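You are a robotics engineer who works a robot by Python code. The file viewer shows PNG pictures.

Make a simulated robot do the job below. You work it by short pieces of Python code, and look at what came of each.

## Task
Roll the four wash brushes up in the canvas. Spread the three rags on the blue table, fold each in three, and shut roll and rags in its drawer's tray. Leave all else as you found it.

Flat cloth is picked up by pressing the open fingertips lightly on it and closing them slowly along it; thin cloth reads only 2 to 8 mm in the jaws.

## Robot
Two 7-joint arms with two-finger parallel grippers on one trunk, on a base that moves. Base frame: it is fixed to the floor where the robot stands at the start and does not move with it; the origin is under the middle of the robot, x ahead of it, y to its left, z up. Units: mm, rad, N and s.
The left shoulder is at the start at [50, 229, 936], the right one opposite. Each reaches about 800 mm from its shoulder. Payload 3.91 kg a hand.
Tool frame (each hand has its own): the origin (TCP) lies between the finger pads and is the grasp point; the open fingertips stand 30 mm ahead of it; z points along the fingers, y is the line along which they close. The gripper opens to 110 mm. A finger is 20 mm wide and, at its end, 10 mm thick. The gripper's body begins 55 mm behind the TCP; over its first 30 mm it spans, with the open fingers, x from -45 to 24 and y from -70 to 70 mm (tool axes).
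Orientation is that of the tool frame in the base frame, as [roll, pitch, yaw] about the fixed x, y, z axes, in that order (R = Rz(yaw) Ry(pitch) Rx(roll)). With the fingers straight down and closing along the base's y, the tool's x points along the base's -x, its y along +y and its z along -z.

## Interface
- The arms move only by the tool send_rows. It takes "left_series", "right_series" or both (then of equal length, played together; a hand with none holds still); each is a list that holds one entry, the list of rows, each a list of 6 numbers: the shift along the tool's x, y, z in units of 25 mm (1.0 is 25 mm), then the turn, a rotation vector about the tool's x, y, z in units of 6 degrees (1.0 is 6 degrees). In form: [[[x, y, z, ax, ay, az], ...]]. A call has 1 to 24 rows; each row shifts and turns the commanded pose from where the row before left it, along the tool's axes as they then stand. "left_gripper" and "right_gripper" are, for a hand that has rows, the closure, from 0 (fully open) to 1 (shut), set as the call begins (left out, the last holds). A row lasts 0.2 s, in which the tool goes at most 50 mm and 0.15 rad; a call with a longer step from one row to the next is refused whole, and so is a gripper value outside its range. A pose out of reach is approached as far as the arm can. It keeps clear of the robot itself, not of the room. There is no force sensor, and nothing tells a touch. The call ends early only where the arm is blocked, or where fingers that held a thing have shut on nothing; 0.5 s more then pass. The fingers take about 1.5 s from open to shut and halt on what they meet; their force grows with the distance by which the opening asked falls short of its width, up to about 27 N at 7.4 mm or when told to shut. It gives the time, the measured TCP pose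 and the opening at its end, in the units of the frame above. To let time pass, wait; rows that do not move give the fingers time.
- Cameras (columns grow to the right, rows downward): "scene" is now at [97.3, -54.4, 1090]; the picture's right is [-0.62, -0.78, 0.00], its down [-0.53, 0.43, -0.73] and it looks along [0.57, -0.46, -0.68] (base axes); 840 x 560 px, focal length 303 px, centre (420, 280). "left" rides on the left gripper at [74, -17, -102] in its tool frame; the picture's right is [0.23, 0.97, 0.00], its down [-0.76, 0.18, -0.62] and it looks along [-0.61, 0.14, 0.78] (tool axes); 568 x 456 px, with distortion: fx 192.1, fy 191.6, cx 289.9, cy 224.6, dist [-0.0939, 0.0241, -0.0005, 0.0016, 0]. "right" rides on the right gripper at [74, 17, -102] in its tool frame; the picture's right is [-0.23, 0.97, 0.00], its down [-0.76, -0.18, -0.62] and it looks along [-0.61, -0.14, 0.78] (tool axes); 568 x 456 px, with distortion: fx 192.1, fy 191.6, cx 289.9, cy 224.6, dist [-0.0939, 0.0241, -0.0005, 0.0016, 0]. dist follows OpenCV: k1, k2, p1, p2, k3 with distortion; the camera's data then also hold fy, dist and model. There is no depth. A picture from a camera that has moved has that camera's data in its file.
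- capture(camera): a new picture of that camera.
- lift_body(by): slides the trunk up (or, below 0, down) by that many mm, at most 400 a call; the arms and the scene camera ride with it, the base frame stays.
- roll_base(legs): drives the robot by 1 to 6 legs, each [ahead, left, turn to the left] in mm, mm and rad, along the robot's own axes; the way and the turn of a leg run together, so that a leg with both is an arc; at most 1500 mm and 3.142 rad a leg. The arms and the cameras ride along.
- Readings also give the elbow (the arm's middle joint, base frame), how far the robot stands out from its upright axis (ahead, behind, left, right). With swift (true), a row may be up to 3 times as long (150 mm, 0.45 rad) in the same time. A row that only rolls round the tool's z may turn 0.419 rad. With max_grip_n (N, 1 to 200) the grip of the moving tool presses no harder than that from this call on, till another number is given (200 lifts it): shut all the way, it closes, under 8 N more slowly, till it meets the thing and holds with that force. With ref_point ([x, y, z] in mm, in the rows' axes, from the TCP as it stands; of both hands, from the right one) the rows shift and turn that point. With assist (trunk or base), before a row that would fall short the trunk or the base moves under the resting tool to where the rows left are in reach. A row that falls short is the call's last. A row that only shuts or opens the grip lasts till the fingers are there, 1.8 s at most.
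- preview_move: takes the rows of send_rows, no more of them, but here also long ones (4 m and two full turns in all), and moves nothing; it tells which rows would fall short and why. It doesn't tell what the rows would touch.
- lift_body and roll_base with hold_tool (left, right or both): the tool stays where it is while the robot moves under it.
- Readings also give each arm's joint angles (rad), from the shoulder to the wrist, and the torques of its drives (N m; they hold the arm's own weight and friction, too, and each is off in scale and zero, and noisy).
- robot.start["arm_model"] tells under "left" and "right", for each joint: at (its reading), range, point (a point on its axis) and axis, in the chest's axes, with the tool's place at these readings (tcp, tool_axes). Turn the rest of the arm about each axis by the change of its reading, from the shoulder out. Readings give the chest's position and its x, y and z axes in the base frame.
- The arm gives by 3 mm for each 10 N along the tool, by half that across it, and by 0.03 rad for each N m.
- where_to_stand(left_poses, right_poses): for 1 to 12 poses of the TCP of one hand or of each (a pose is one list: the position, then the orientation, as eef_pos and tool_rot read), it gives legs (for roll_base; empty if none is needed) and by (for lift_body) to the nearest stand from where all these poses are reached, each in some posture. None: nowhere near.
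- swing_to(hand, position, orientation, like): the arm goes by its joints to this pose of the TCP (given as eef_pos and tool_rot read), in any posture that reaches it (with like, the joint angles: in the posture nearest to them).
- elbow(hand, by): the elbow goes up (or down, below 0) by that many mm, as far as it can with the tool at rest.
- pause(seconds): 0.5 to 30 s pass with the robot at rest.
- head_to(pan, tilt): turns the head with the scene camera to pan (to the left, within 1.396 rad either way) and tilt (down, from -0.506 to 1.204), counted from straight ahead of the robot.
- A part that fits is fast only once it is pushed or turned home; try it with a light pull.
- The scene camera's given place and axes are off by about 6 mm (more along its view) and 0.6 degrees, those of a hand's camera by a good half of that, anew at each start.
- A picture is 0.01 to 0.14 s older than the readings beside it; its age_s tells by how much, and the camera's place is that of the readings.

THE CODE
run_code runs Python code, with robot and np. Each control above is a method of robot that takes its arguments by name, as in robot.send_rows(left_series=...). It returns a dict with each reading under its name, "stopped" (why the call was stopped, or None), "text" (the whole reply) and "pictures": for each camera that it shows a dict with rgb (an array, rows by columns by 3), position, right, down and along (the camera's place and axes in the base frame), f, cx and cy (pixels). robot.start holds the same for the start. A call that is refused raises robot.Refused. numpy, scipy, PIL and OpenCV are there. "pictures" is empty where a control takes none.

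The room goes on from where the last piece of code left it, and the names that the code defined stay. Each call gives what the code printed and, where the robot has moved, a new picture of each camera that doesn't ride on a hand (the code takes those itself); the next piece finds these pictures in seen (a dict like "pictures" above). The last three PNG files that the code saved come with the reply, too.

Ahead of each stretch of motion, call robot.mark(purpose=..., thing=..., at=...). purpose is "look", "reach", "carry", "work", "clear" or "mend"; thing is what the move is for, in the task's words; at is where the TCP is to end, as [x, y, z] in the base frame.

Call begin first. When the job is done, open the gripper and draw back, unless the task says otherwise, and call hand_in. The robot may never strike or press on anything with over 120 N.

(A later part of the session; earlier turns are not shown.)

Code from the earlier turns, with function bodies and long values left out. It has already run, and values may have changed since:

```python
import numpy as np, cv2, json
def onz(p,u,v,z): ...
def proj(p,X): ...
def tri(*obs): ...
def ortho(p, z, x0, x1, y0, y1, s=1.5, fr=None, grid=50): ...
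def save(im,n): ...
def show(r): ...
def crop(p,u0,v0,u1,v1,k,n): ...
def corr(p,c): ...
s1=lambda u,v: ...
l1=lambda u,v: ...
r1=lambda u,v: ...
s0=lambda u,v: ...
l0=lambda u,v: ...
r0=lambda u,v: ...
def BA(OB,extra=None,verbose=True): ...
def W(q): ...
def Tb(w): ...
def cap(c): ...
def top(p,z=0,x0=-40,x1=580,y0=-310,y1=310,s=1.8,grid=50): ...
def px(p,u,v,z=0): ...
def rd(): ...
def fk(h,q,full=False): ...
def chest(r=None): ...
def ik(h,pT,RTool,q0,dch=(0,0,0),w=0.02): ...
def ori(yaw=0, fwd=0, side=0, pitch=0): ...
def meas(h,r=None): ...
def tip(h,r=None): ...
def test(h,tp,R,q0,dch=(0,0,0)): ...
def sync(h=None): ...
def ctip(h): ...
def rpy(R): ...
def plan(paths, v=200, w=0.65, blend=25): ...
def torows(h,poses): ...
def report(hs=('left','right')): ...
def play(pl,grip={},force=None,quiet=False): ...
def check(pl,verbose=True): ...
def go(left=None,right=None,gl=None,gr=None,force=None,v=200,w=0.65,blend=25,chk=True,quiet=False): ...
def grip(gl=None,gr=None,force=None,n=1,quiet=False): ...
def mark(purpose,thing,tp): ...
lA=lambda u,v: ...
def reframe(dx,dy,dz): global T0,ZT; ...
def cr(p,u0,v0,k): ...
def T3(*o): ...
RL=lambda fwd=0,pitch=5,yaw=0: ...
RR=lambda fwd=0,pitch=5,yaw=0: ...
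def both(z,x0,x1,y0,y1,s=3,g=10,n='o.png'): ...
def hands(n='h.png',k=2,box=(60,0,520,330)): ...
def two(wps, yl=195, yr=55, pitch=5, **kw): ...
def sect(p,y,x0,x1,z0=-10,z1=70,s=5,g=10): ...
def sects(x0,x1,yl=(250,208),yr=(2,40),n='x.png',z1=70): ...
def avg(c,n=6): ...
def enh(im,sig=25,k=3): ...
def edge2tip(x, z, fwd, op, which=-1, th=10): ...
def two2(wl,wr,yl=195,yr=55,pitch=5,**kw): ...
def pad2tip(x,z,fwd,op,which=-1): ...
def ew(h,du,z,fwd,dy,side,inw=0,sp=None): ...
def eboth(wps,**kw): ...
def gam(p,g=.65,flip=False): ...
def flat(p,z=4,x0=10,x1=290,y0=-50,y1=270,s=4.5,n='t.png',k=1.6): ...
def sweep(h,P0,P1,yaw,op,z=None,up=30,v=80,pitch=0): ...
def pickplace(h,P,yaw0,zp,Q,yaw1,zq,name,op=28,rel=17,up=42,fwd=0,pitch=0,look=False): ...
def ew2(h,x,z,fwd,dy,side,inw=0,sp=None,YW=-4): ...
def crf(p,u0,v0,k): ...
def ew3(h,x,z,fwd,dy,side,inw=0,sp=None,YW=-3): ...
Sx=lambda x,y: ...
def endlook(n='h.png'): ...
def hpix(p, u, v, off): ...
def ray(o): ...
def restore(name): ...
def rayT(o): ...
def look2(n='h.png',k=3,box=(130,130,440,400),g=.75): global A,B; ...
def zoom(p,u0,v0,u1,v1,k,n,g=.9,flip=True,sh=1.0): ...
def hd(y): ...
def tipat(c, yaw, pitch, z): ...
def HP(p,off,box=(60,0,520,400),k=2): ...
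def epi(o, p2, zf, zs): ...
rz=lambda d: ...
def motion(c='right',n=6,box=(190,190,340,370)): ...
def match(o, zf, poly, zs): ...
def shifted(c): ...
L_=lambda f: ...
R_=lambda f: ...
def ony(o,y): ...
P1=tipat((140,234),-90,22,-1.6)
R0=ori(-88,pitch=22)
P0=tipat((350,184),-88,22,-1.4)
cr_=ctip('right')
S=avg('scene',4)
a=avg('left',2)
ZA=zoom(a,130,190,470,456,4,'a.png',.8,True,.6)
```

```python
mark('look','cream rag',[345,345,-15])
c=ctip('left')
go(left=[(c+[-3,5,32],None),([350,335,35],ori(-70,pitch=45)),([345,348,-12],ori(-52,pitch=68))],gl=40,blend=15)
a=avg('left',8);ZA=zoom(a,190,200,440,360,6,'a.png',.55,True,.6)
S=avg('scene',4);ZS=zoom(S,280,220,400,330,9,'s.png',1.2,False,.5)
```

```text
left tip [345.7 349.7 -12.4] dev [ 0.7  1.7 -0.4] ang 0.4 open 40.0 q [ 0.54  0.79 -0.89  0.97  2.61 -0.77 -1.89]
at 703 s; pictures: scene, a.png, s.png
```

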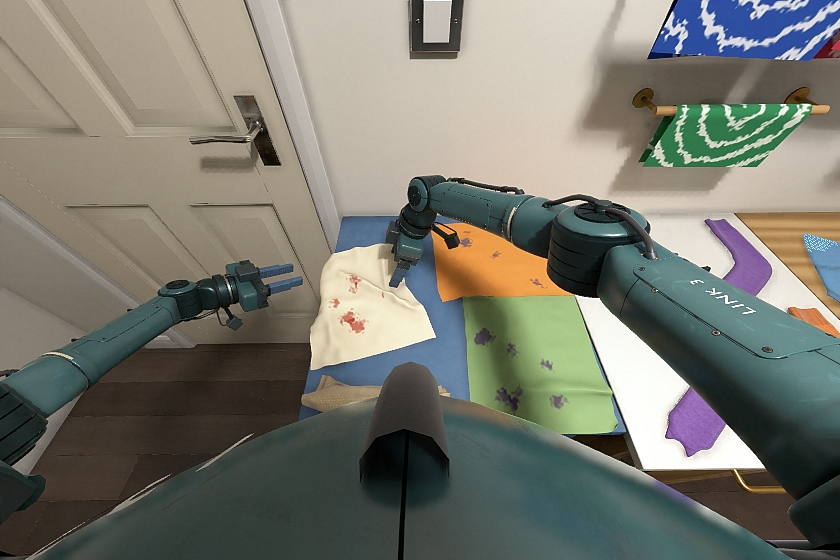

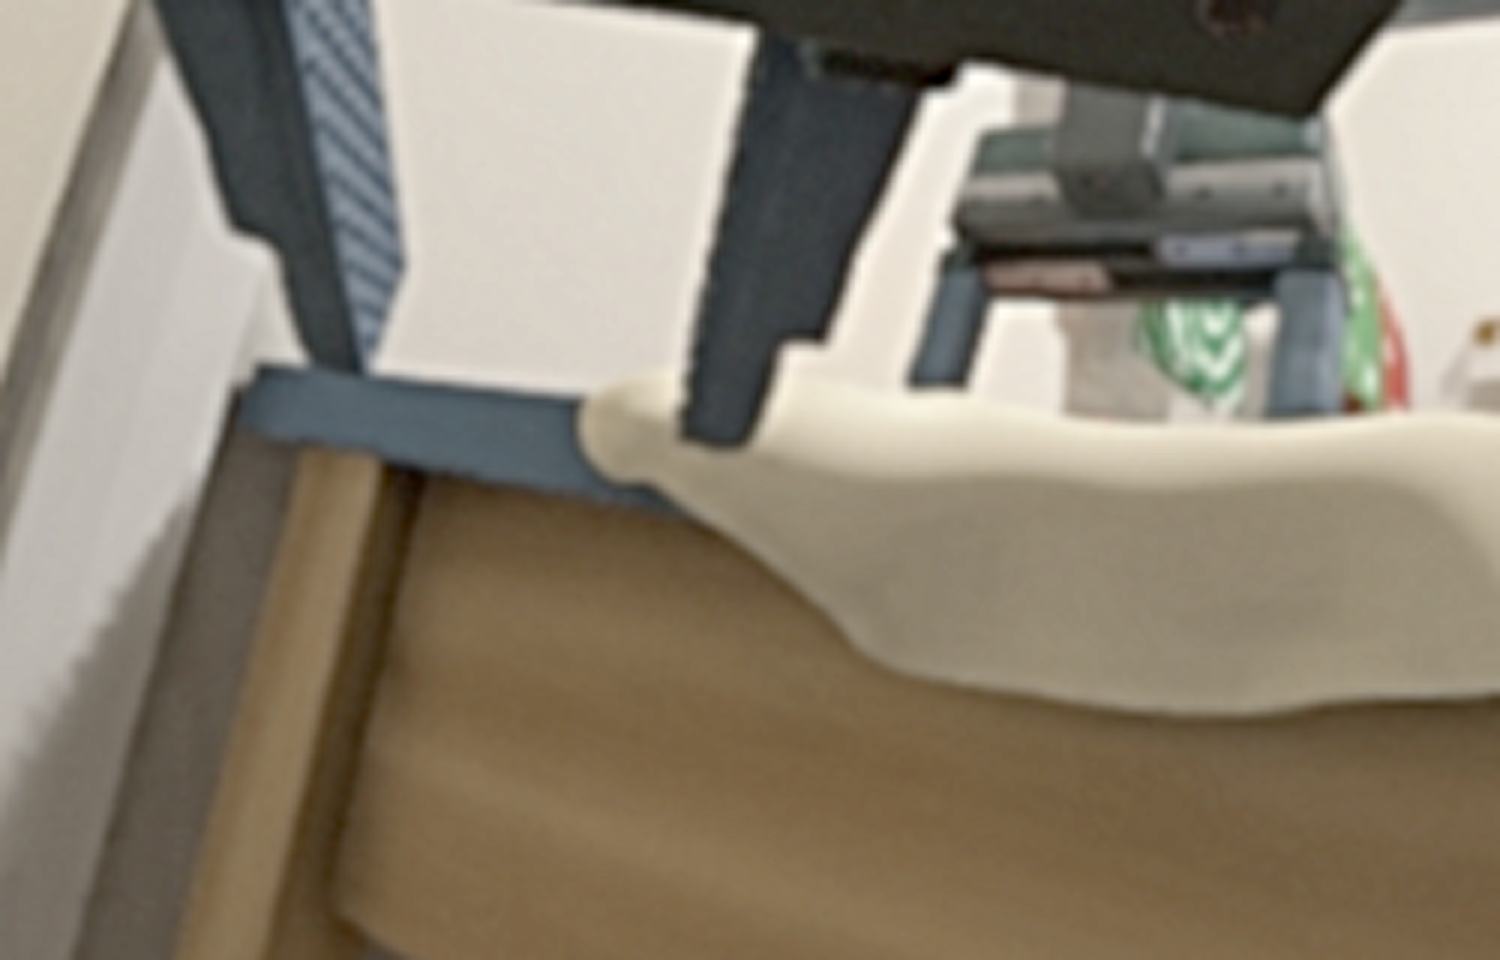

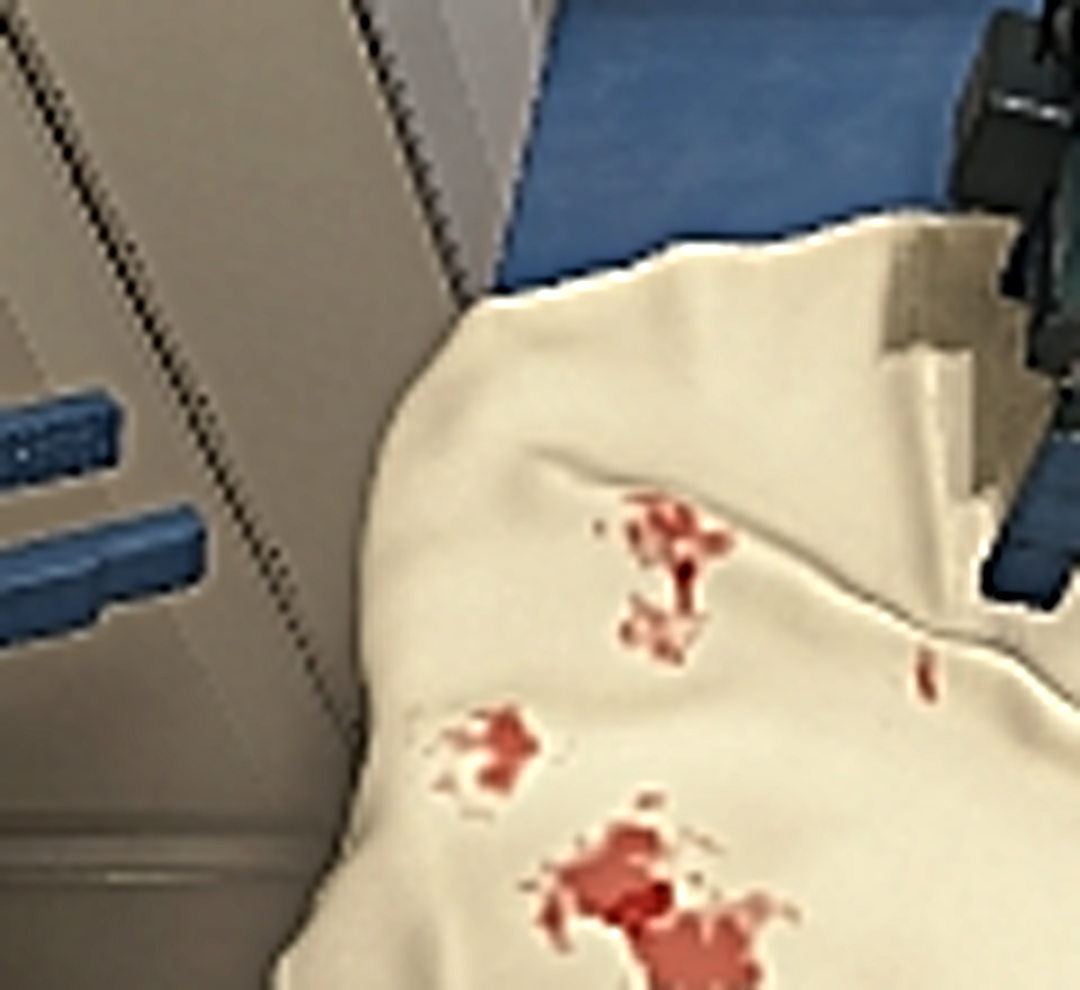

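```python
import inspect
report()
```

```text
  left tip [345.7 349.7 -12.4] dev [ 0.7  1.7 -0.4] ang 0.4 open 40.0 q [ 0.54  0.79 -0.89  0.97  2.61 -0.77 -1.89]
  right tip [346.8 128.    6. ] dev [-0.2  0.6  0.6] ang 0.1 open 89.5 q [ 1.25 -0.07 -1.69  0.61  1.77 -1.04 -0.99]
at 703 s; pictures: none, as the robot has not moved
```

```python
S=avg('scene',6)
save(gam(S,.9,False)['rgb'],'s.png')
flat(S,3,-20,545,-290,340,2.0,'t.png',1.0)
a,b=look2('h.png',2,(60,40,520,440))
```

```text
at 703 s; pictures: s.png, t.png, h.png
```

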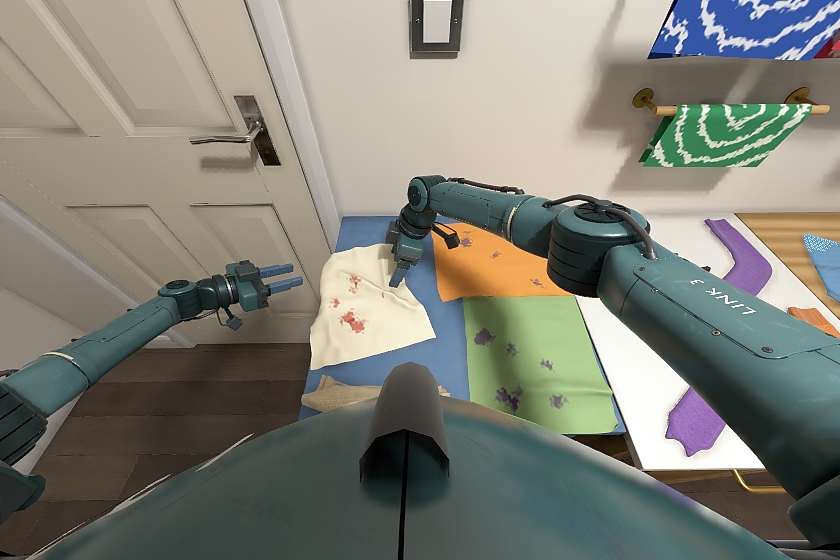

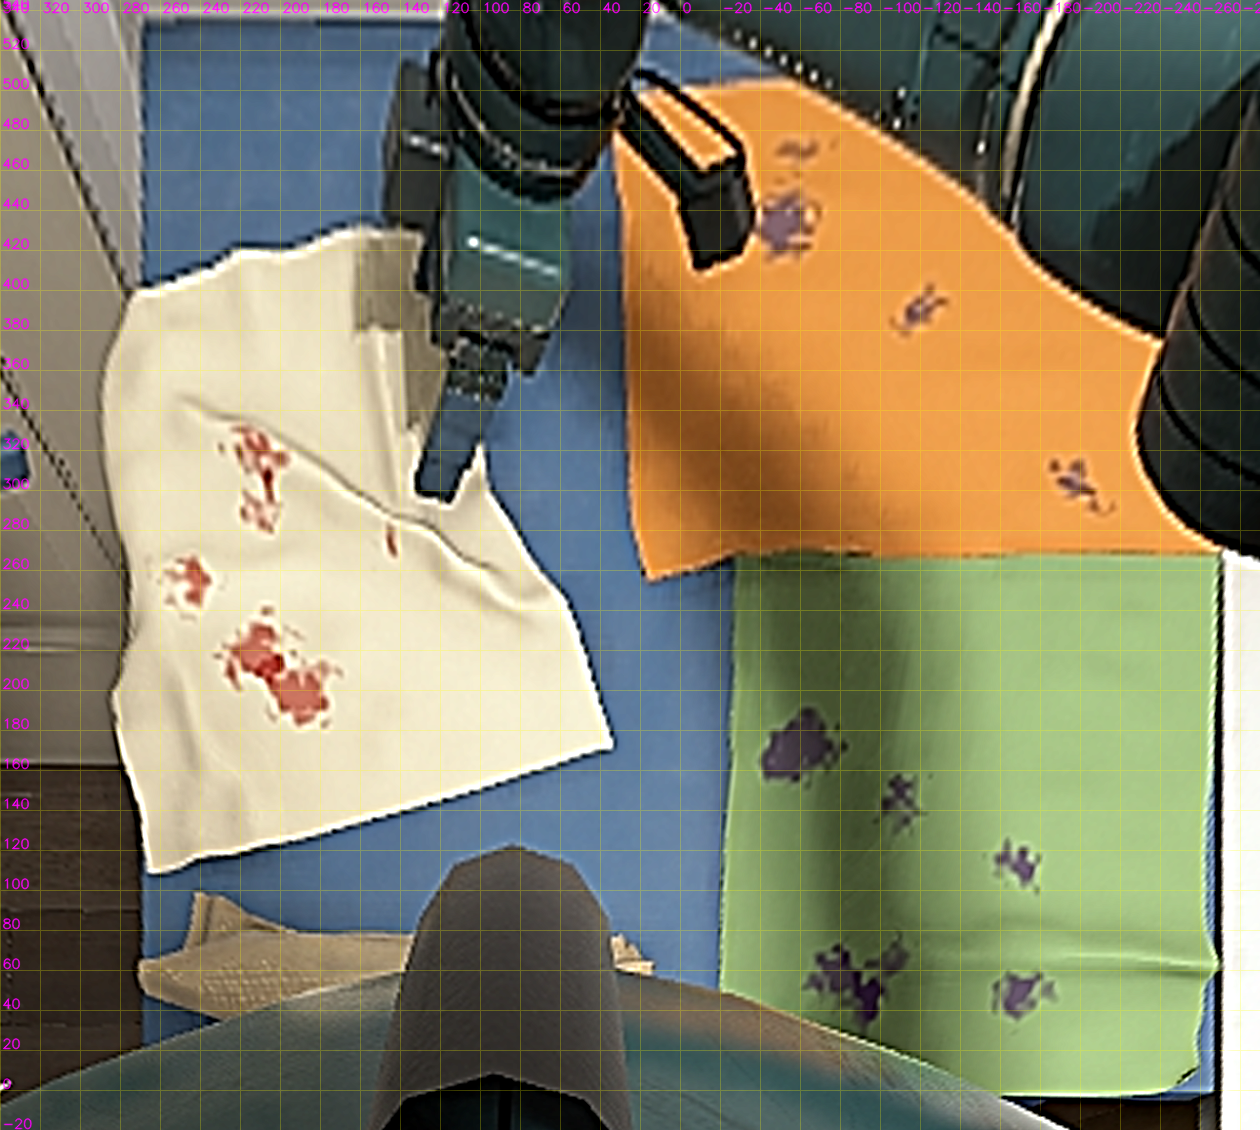

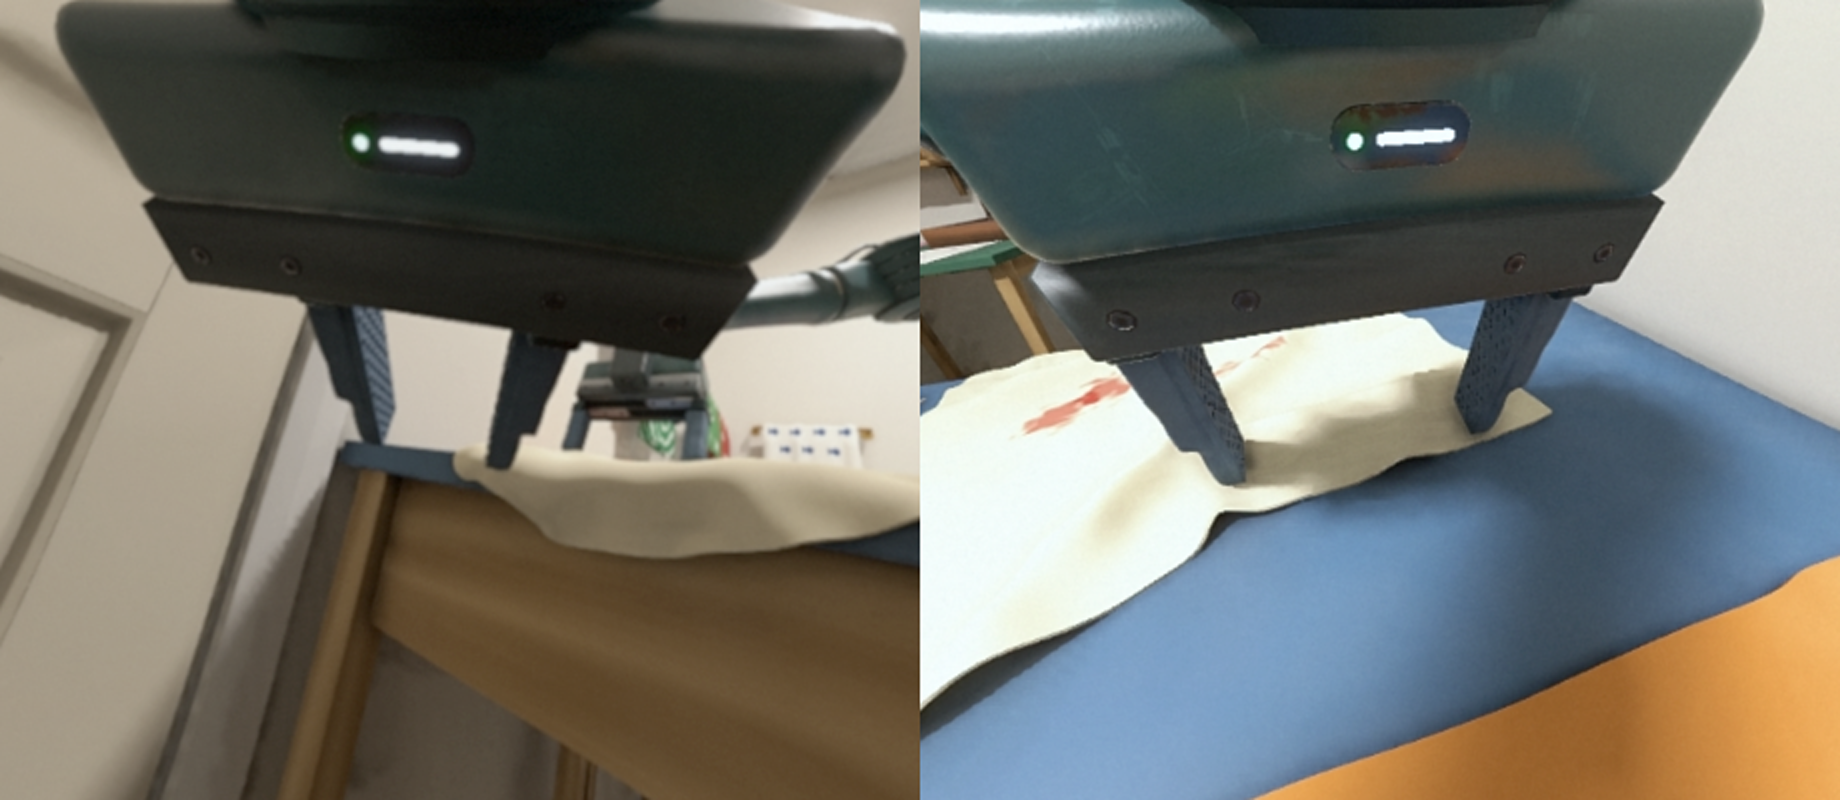

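```python
a=avg('left',10)
ZA=zoom(a,200,220,520,360,5,'za.png',.7,True,.8)
ZS=zoom(S,290,225,450,385,7,'zs.png',1.6,False,.8)
```

```text
at 703 s; pictures: za.png, zs.png
```

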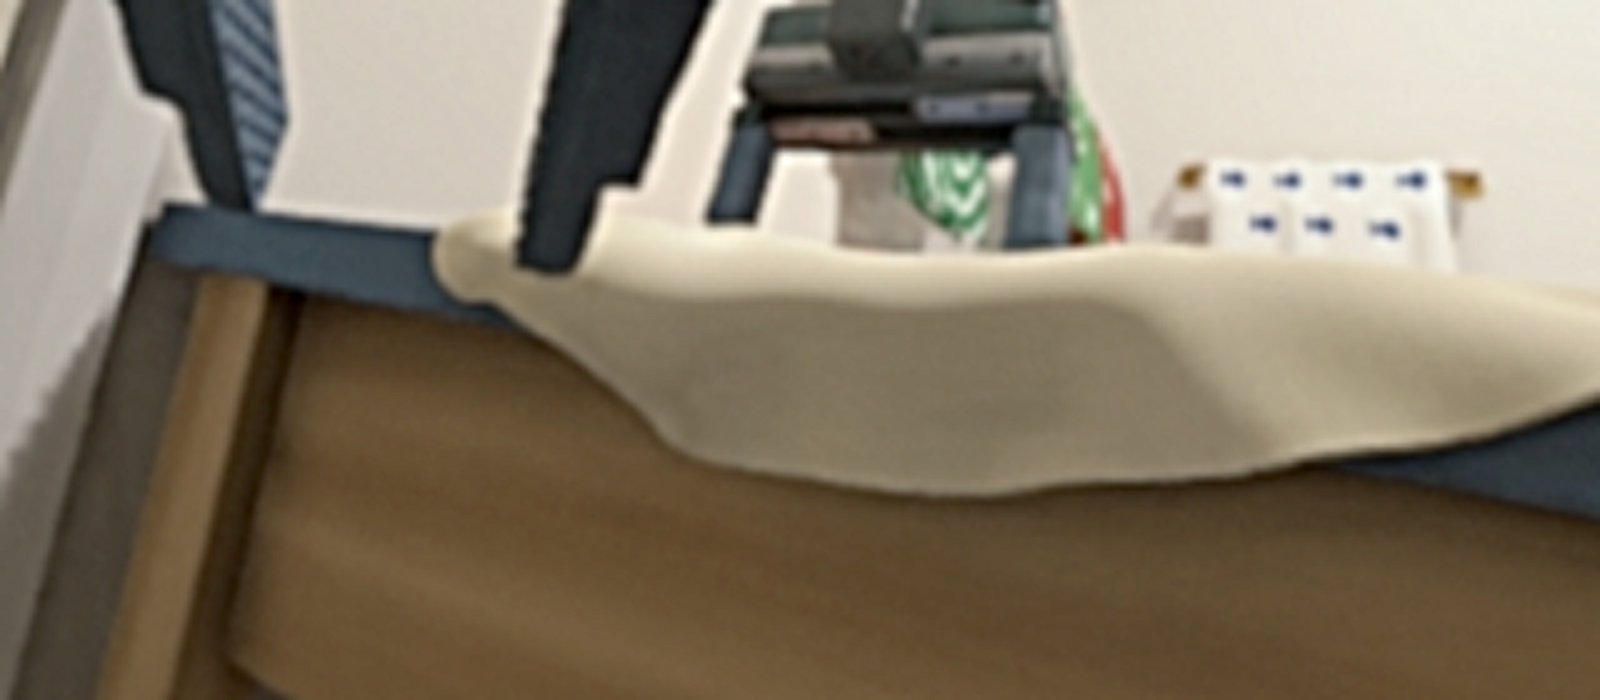

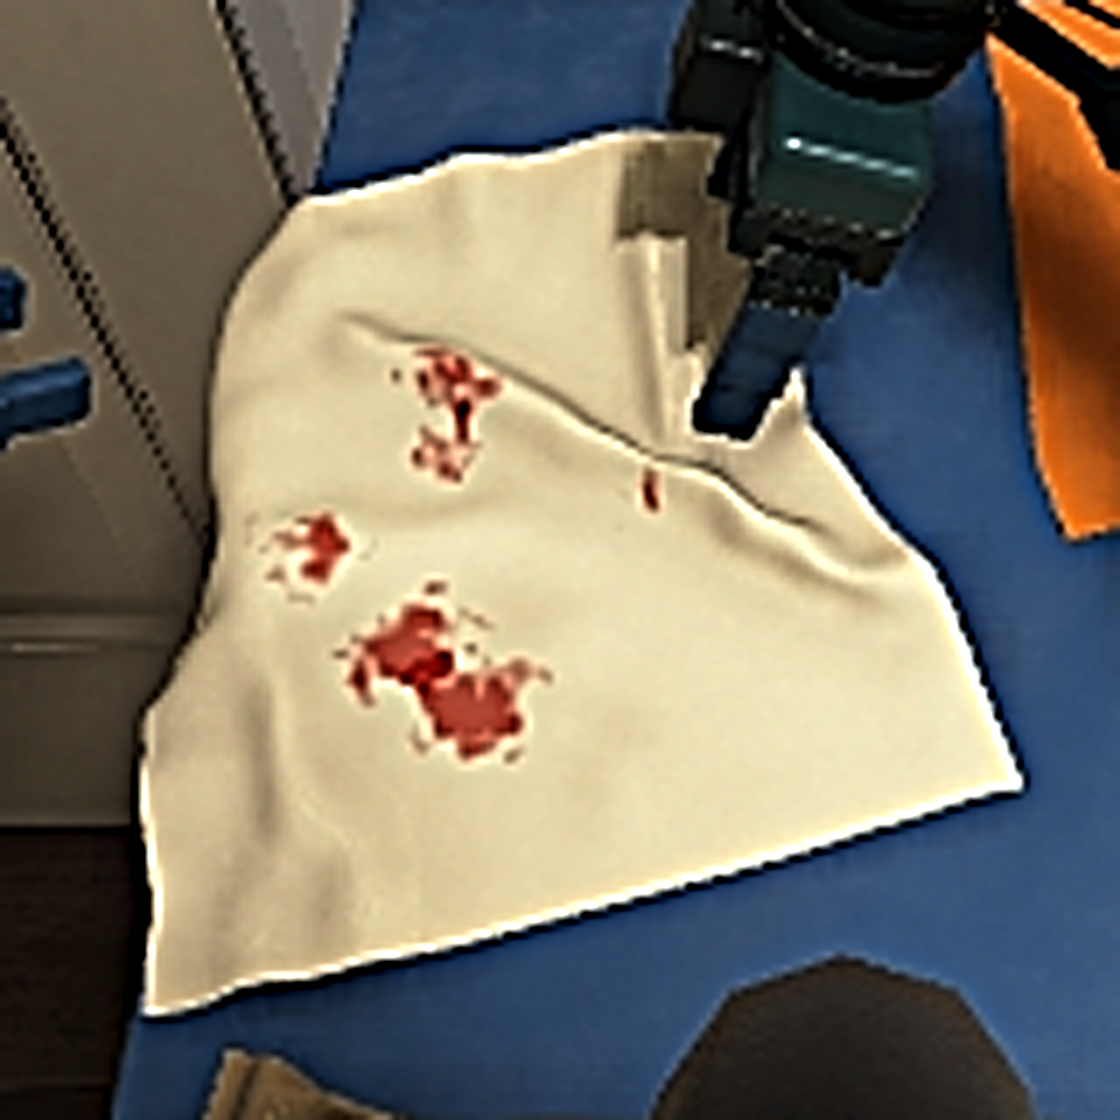

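```python
t=ctip('right')+[0,45,0]
mark('mend','cream rag',t)
go(right=[(t,None,60)])
robot.pause(seconds=1.0)
a=avg('left',8);S=avg('scene',4)
ZA=zoom(a,200,220,520,400,5,'za.png',.7,True,.8)
ZS=zoom(S,290,225,450,385,6,'zs.png',1.6,False,.8)
```

```text
right tip [346.2 172.1   6.3] dev [-0.8 -0.3  0.9] ang 0.3 open 89.5 q [ 1.21 -0.36 -1.61  0.16  1.76 -1.1  -1.17]
at 706 s; pictures: scene, za.png, zs.png
```

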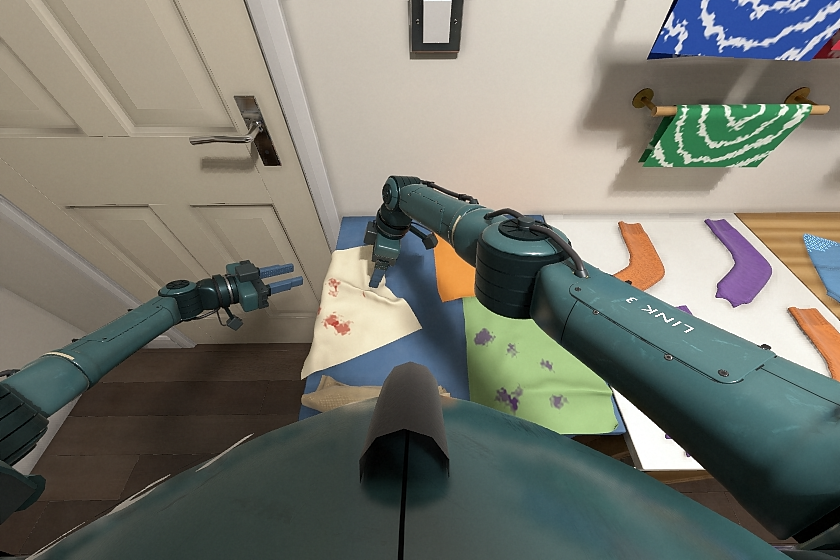

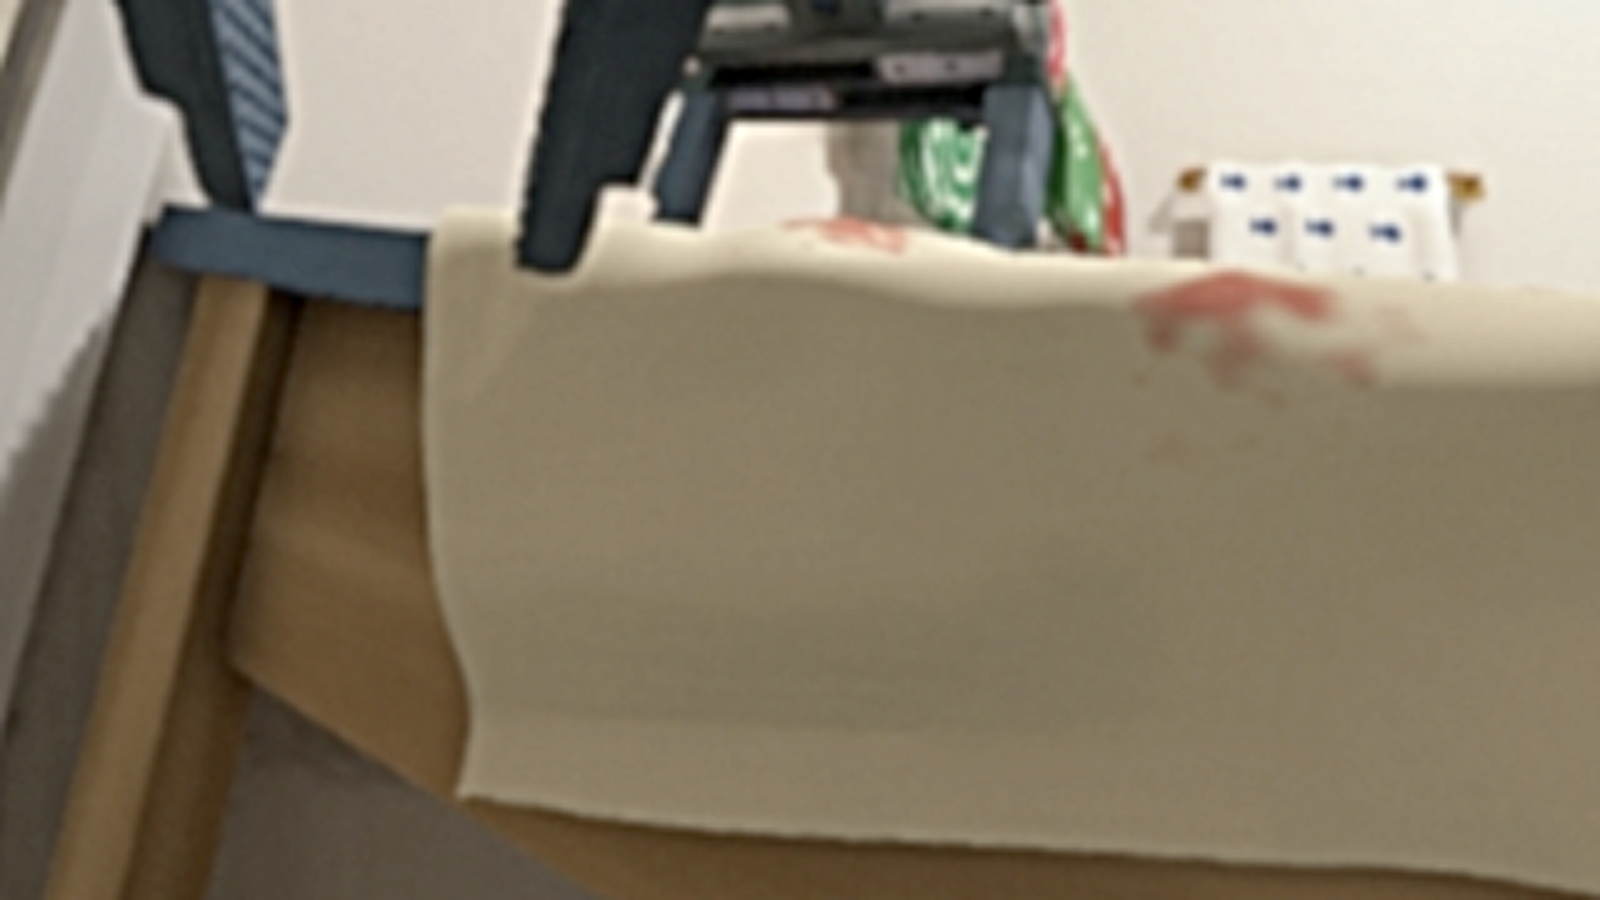

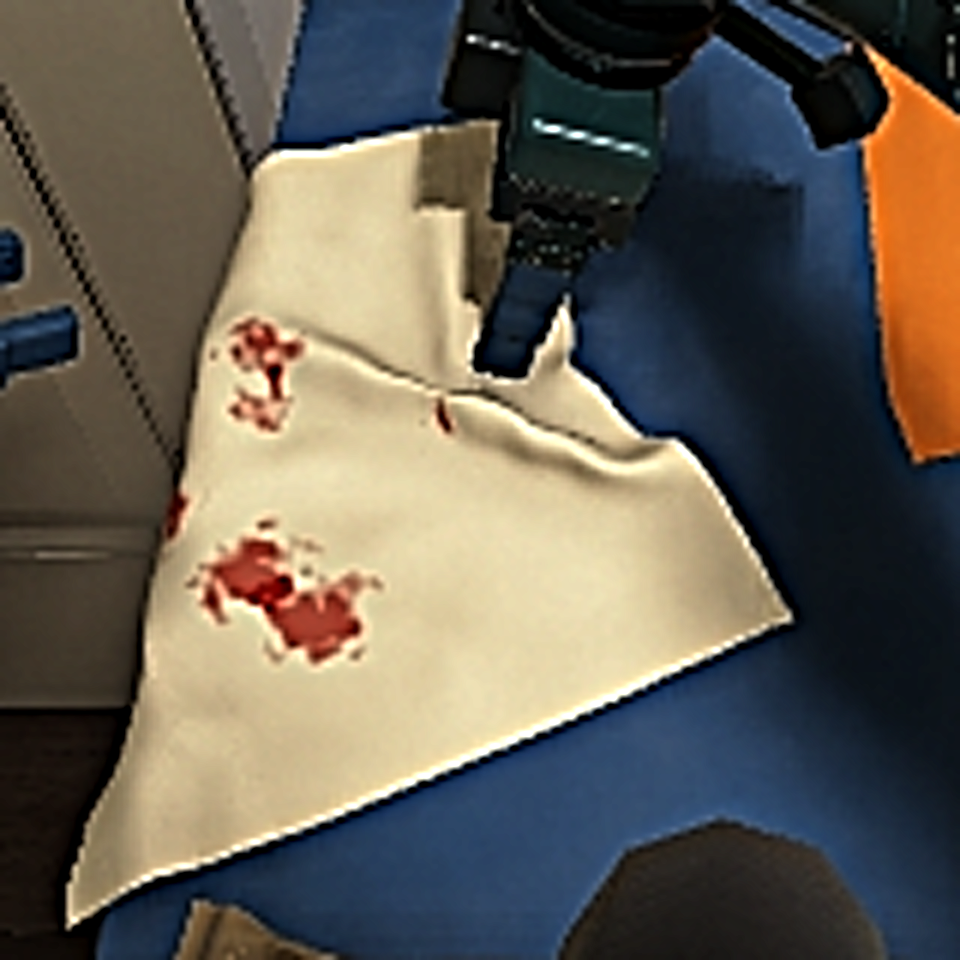

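```python
t=np.array([346.,48,ctip('right')[2]])
mark('work','cream rag',t)
t0=ctip('right')
go(right=[((t0+t)/2,None,60),(t,None,60)],left=[((310,365,70),ori(-45,pitch=50)),((215,290,110),ori(-30,pitch=25))],gl=70)
S=avg('scene',4)
flat(S,3,60,480,-30,330,3.0,'t.png',1.2)
a,b=look2('h.png',2,(60,40,520,440))
```

```text
left tip [216.  291.5 110.5] dev [1.  1.5 0.5] ang 0.3 open 69.9 q [ 1.12  1.17 -1.41  2.16  1.06 -1.07  0.55]
  right tip [345.9  48.2   6.5] dev [-0.1  0.2  1.1] ang 0.1 open 89.5 q [ 1.28  0.19 -1.73  0.87  1.79 -1.01 -0.99]
at 708 s; pictures: scene, t.png, h.png
```

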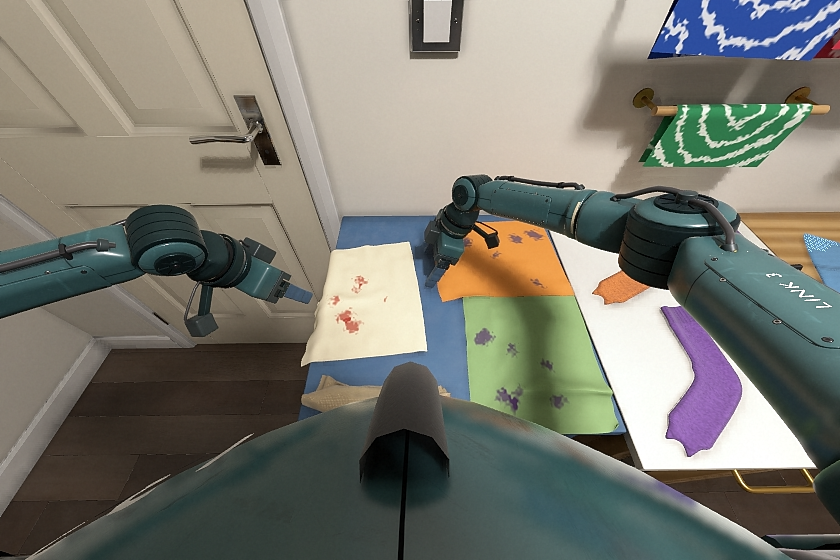

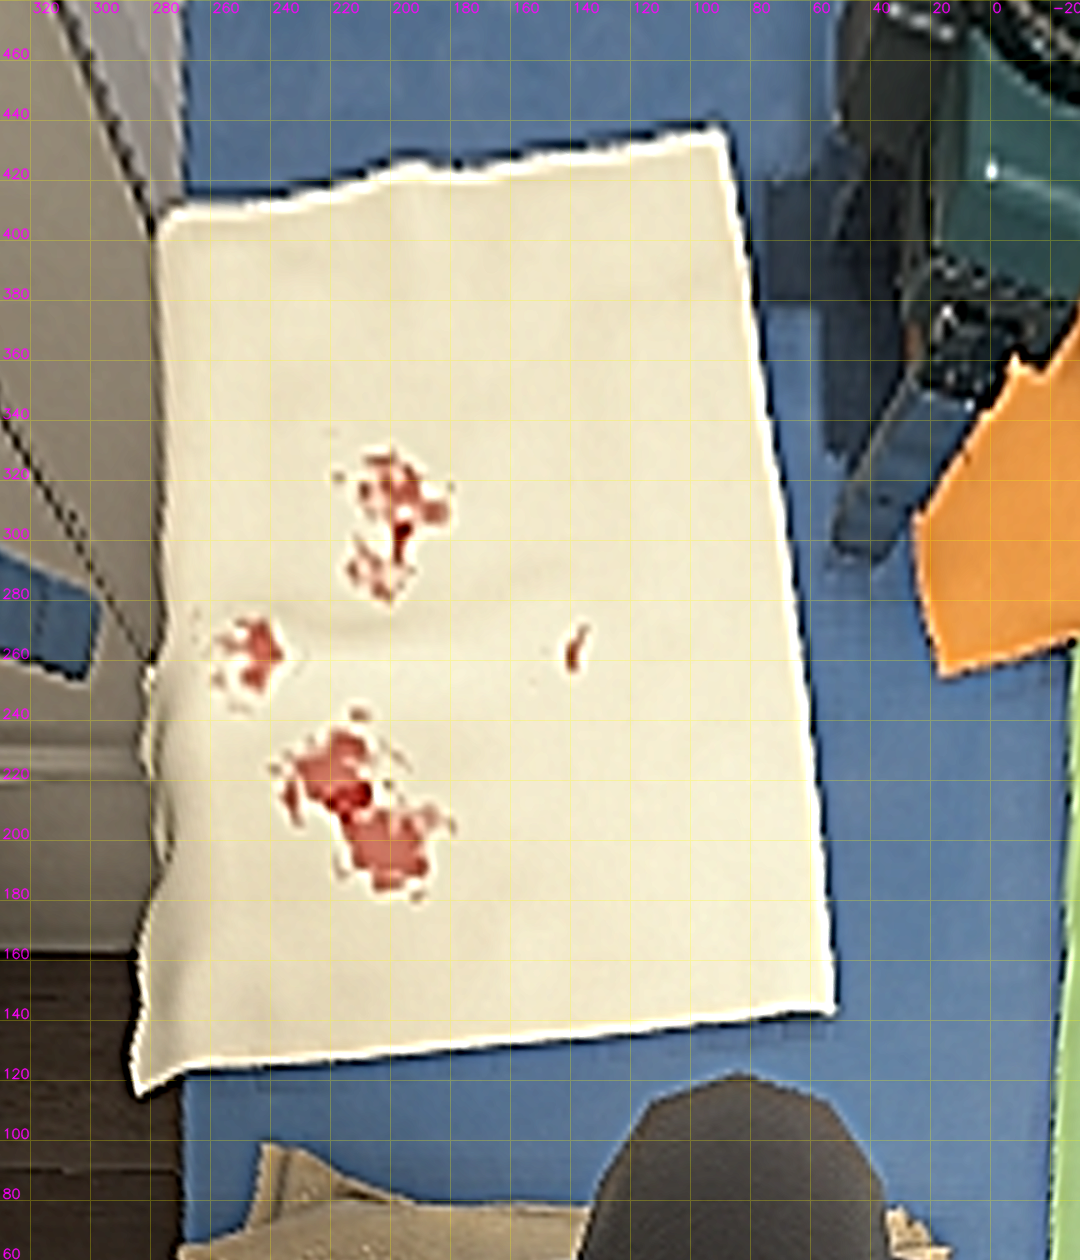

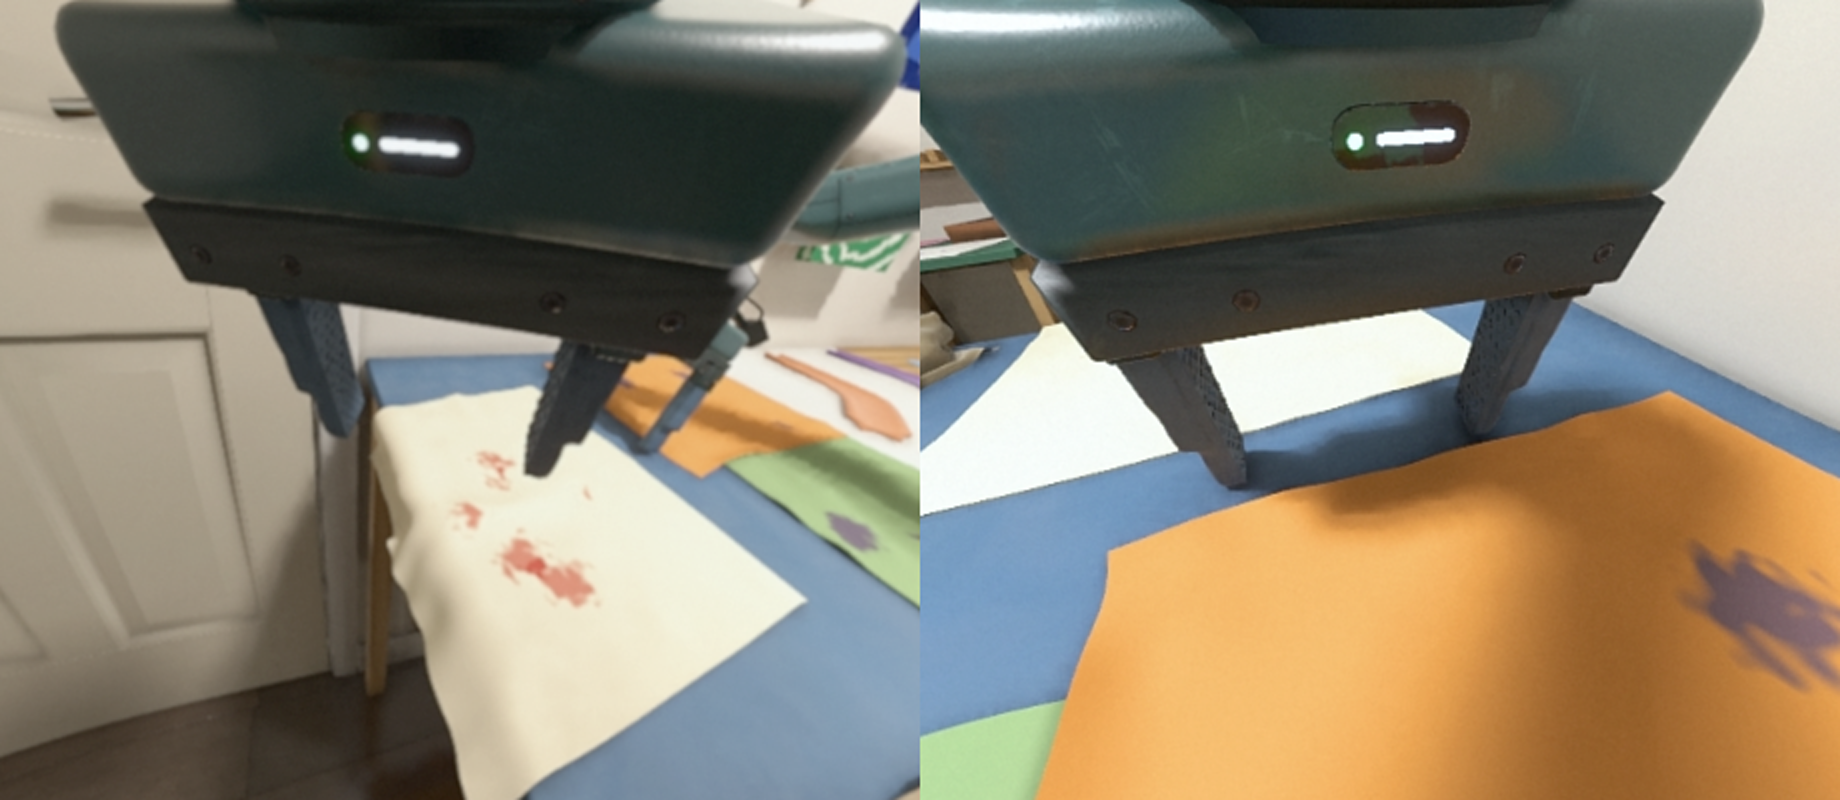

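```python
R0=ori(97,pitch=18);R1=ori(91,pitch=18)
p0=tipat((346,122),97,18,1.0);p1=tipat((340,74),91,18,1.0)
mark('work','cream rag',p1)
go(right=[(ctip('right')+[0,15,22],None),(p0+[0,-8,22],R0),(p0,R0,50)],blend=12)
go(right=[(p1,R1,45)])
S=avg('scene',4)
flat(S,3,60,480,-30,330,3.0,'t.png',1.2)
a,b=look2('h.png',2,(60,40,520,440))
```

```text
right tip [344.1 132.1   5.6] dev [-0.8  0.7  1.6] ang 0.3 open 89.5 q [ 1.24 -0.16 -1.68  0.45  1.78 -1.12 -1.17]
  right tip [339.5  84.    5.5] dev [-0.3  0.4  1.4] ang 0.3 open 89.5 q [ 1.28  0.08 -1.75  0.82  1.76 -1.03 -0.93]
at 712 s; pictures: scene, t.png, h.png
```

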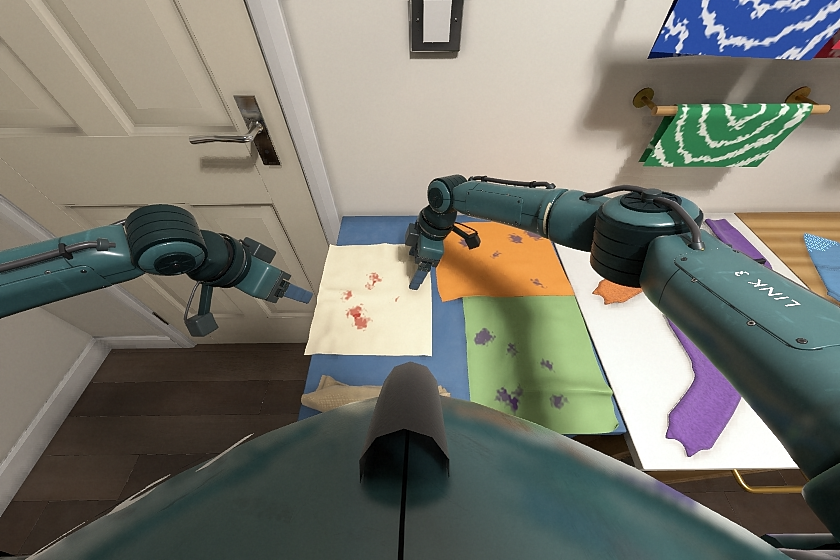

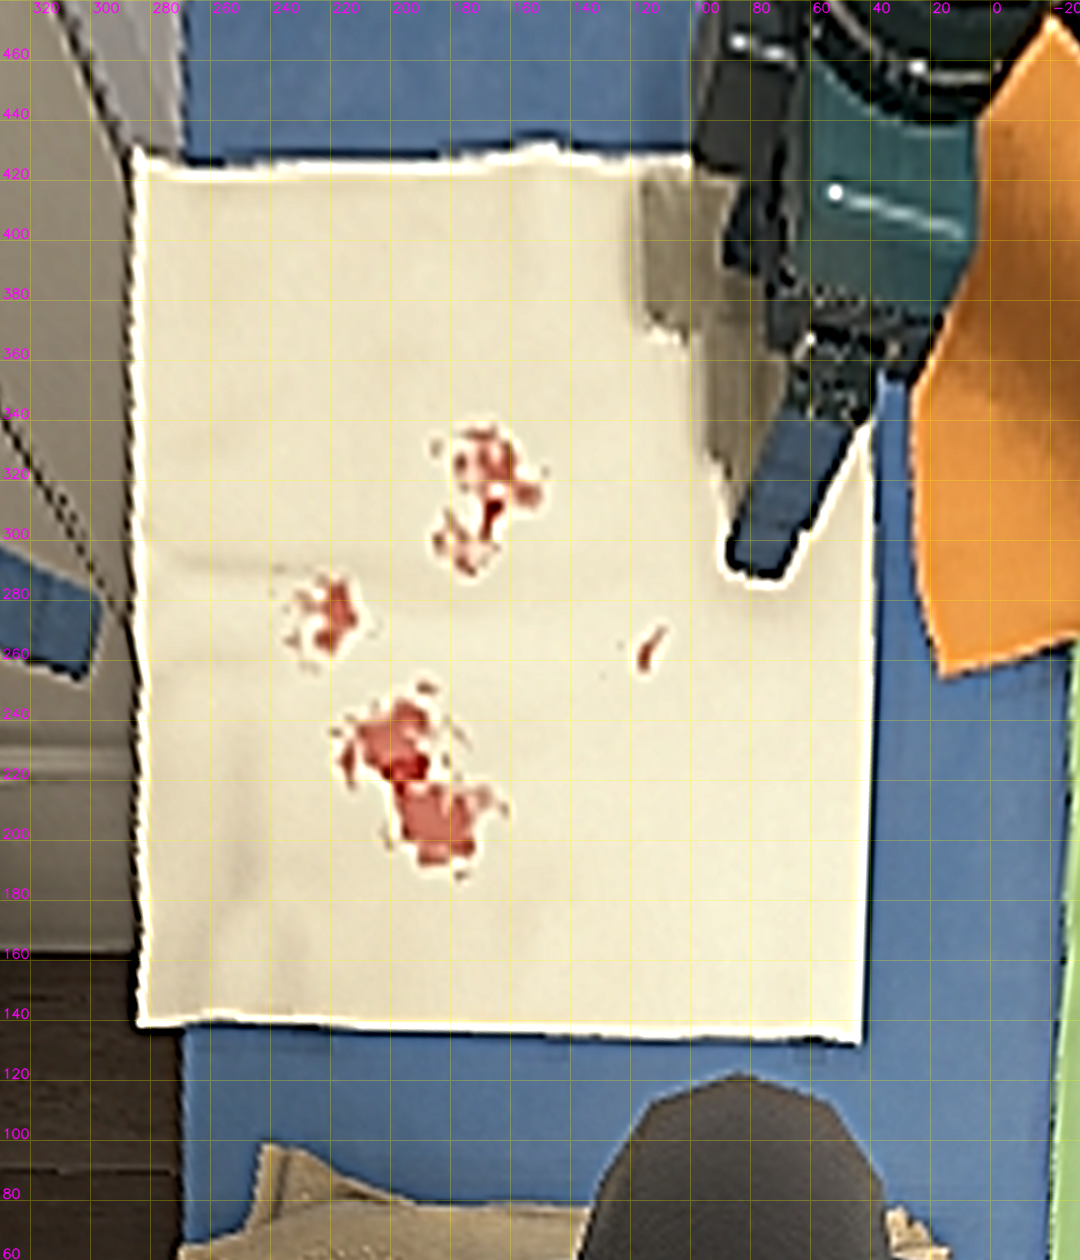

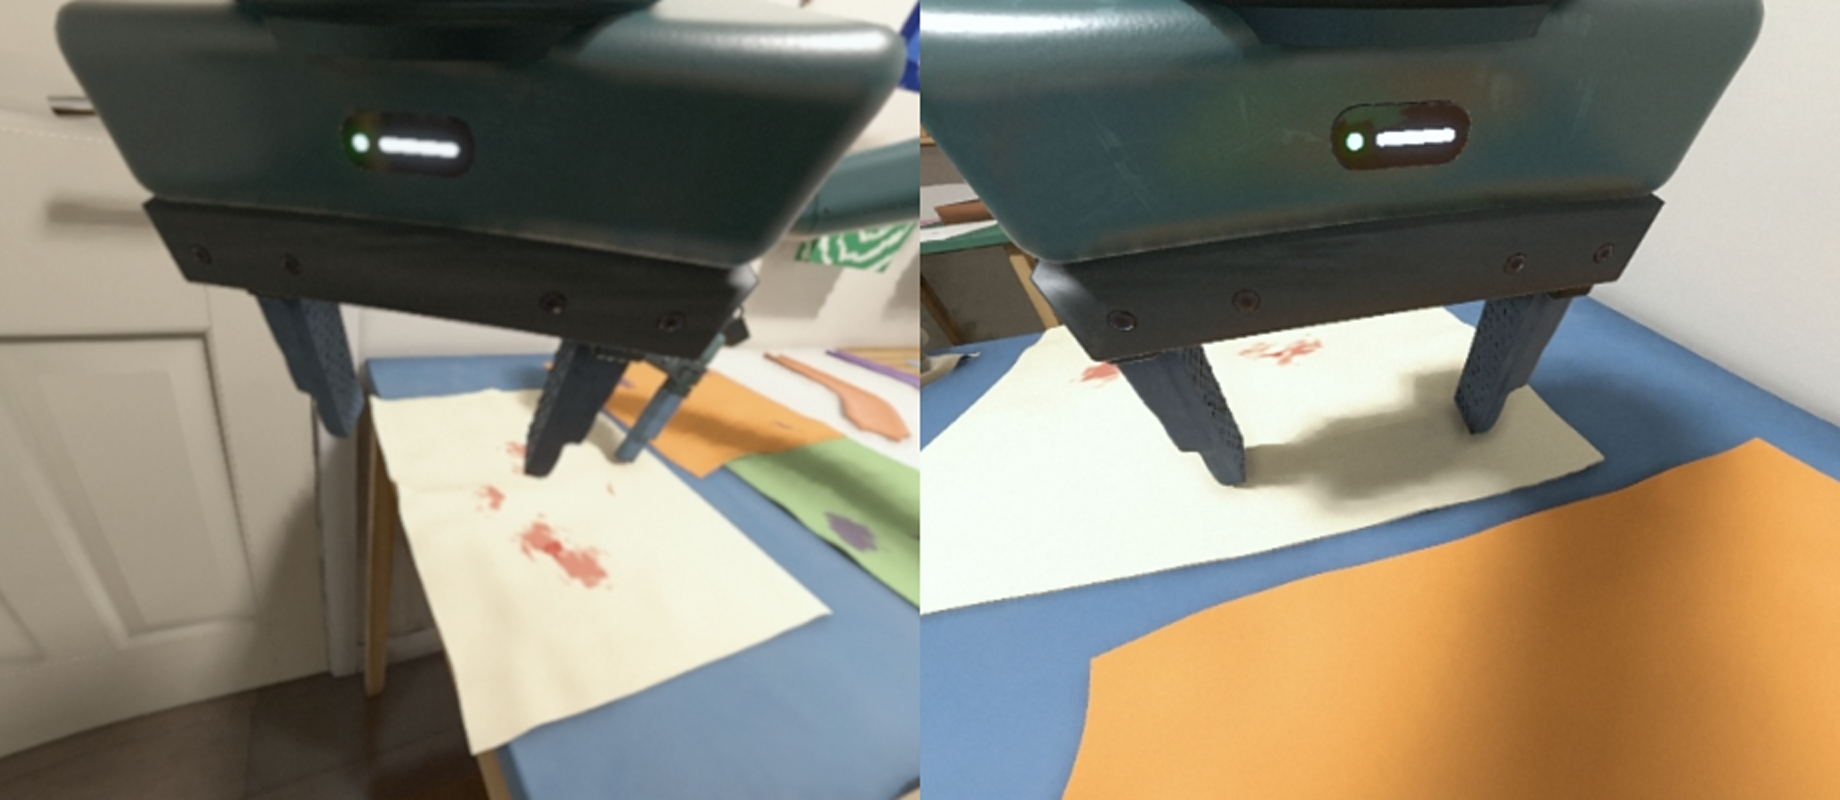

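```python
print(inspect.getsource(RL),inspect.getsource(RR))
t=ctip('right')+[0,-13,0]
mark('work','cream rag',t)
go(right=[(t,None,45)],quiet=True)
pl_=tipat((164,260),-90,14,42);pr_=tipat((160,42),90,14,42)
mark('reach','cream rag',pr_)
go(right=[(t+[0,0,40],None),(pr_+[30,0,15],ori(90,pitch=14)),(pr_,None)],left=[((205,285,105),ori(-42,pitch=23)),(pl_+[8,5,20],ori(-84,pitch=15)),(pl_,ori(-90,pitch=14))],gl=36,gr=36)
S=avg('scene',4)
flat(S,3,-20,545,-290,310,2.0,'t.png',1.2)
a,b=look2('h.png',2,(60,100,520,440))
```

```text
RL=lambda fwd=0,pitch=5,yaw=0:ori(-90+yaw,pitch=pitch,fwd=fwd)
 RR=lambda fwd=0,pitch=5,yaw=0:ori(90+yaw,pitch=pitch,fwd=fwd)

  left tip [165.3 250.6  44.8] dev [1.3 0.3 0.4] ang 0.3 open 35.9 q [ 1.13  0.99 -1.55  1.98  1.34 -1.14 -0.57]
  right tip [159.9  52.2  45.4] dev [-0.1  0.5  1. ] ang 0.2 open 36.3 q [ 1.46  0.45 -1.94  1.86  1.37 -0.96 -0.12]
at 715 s; pictures: scene, t.png, h.png
```

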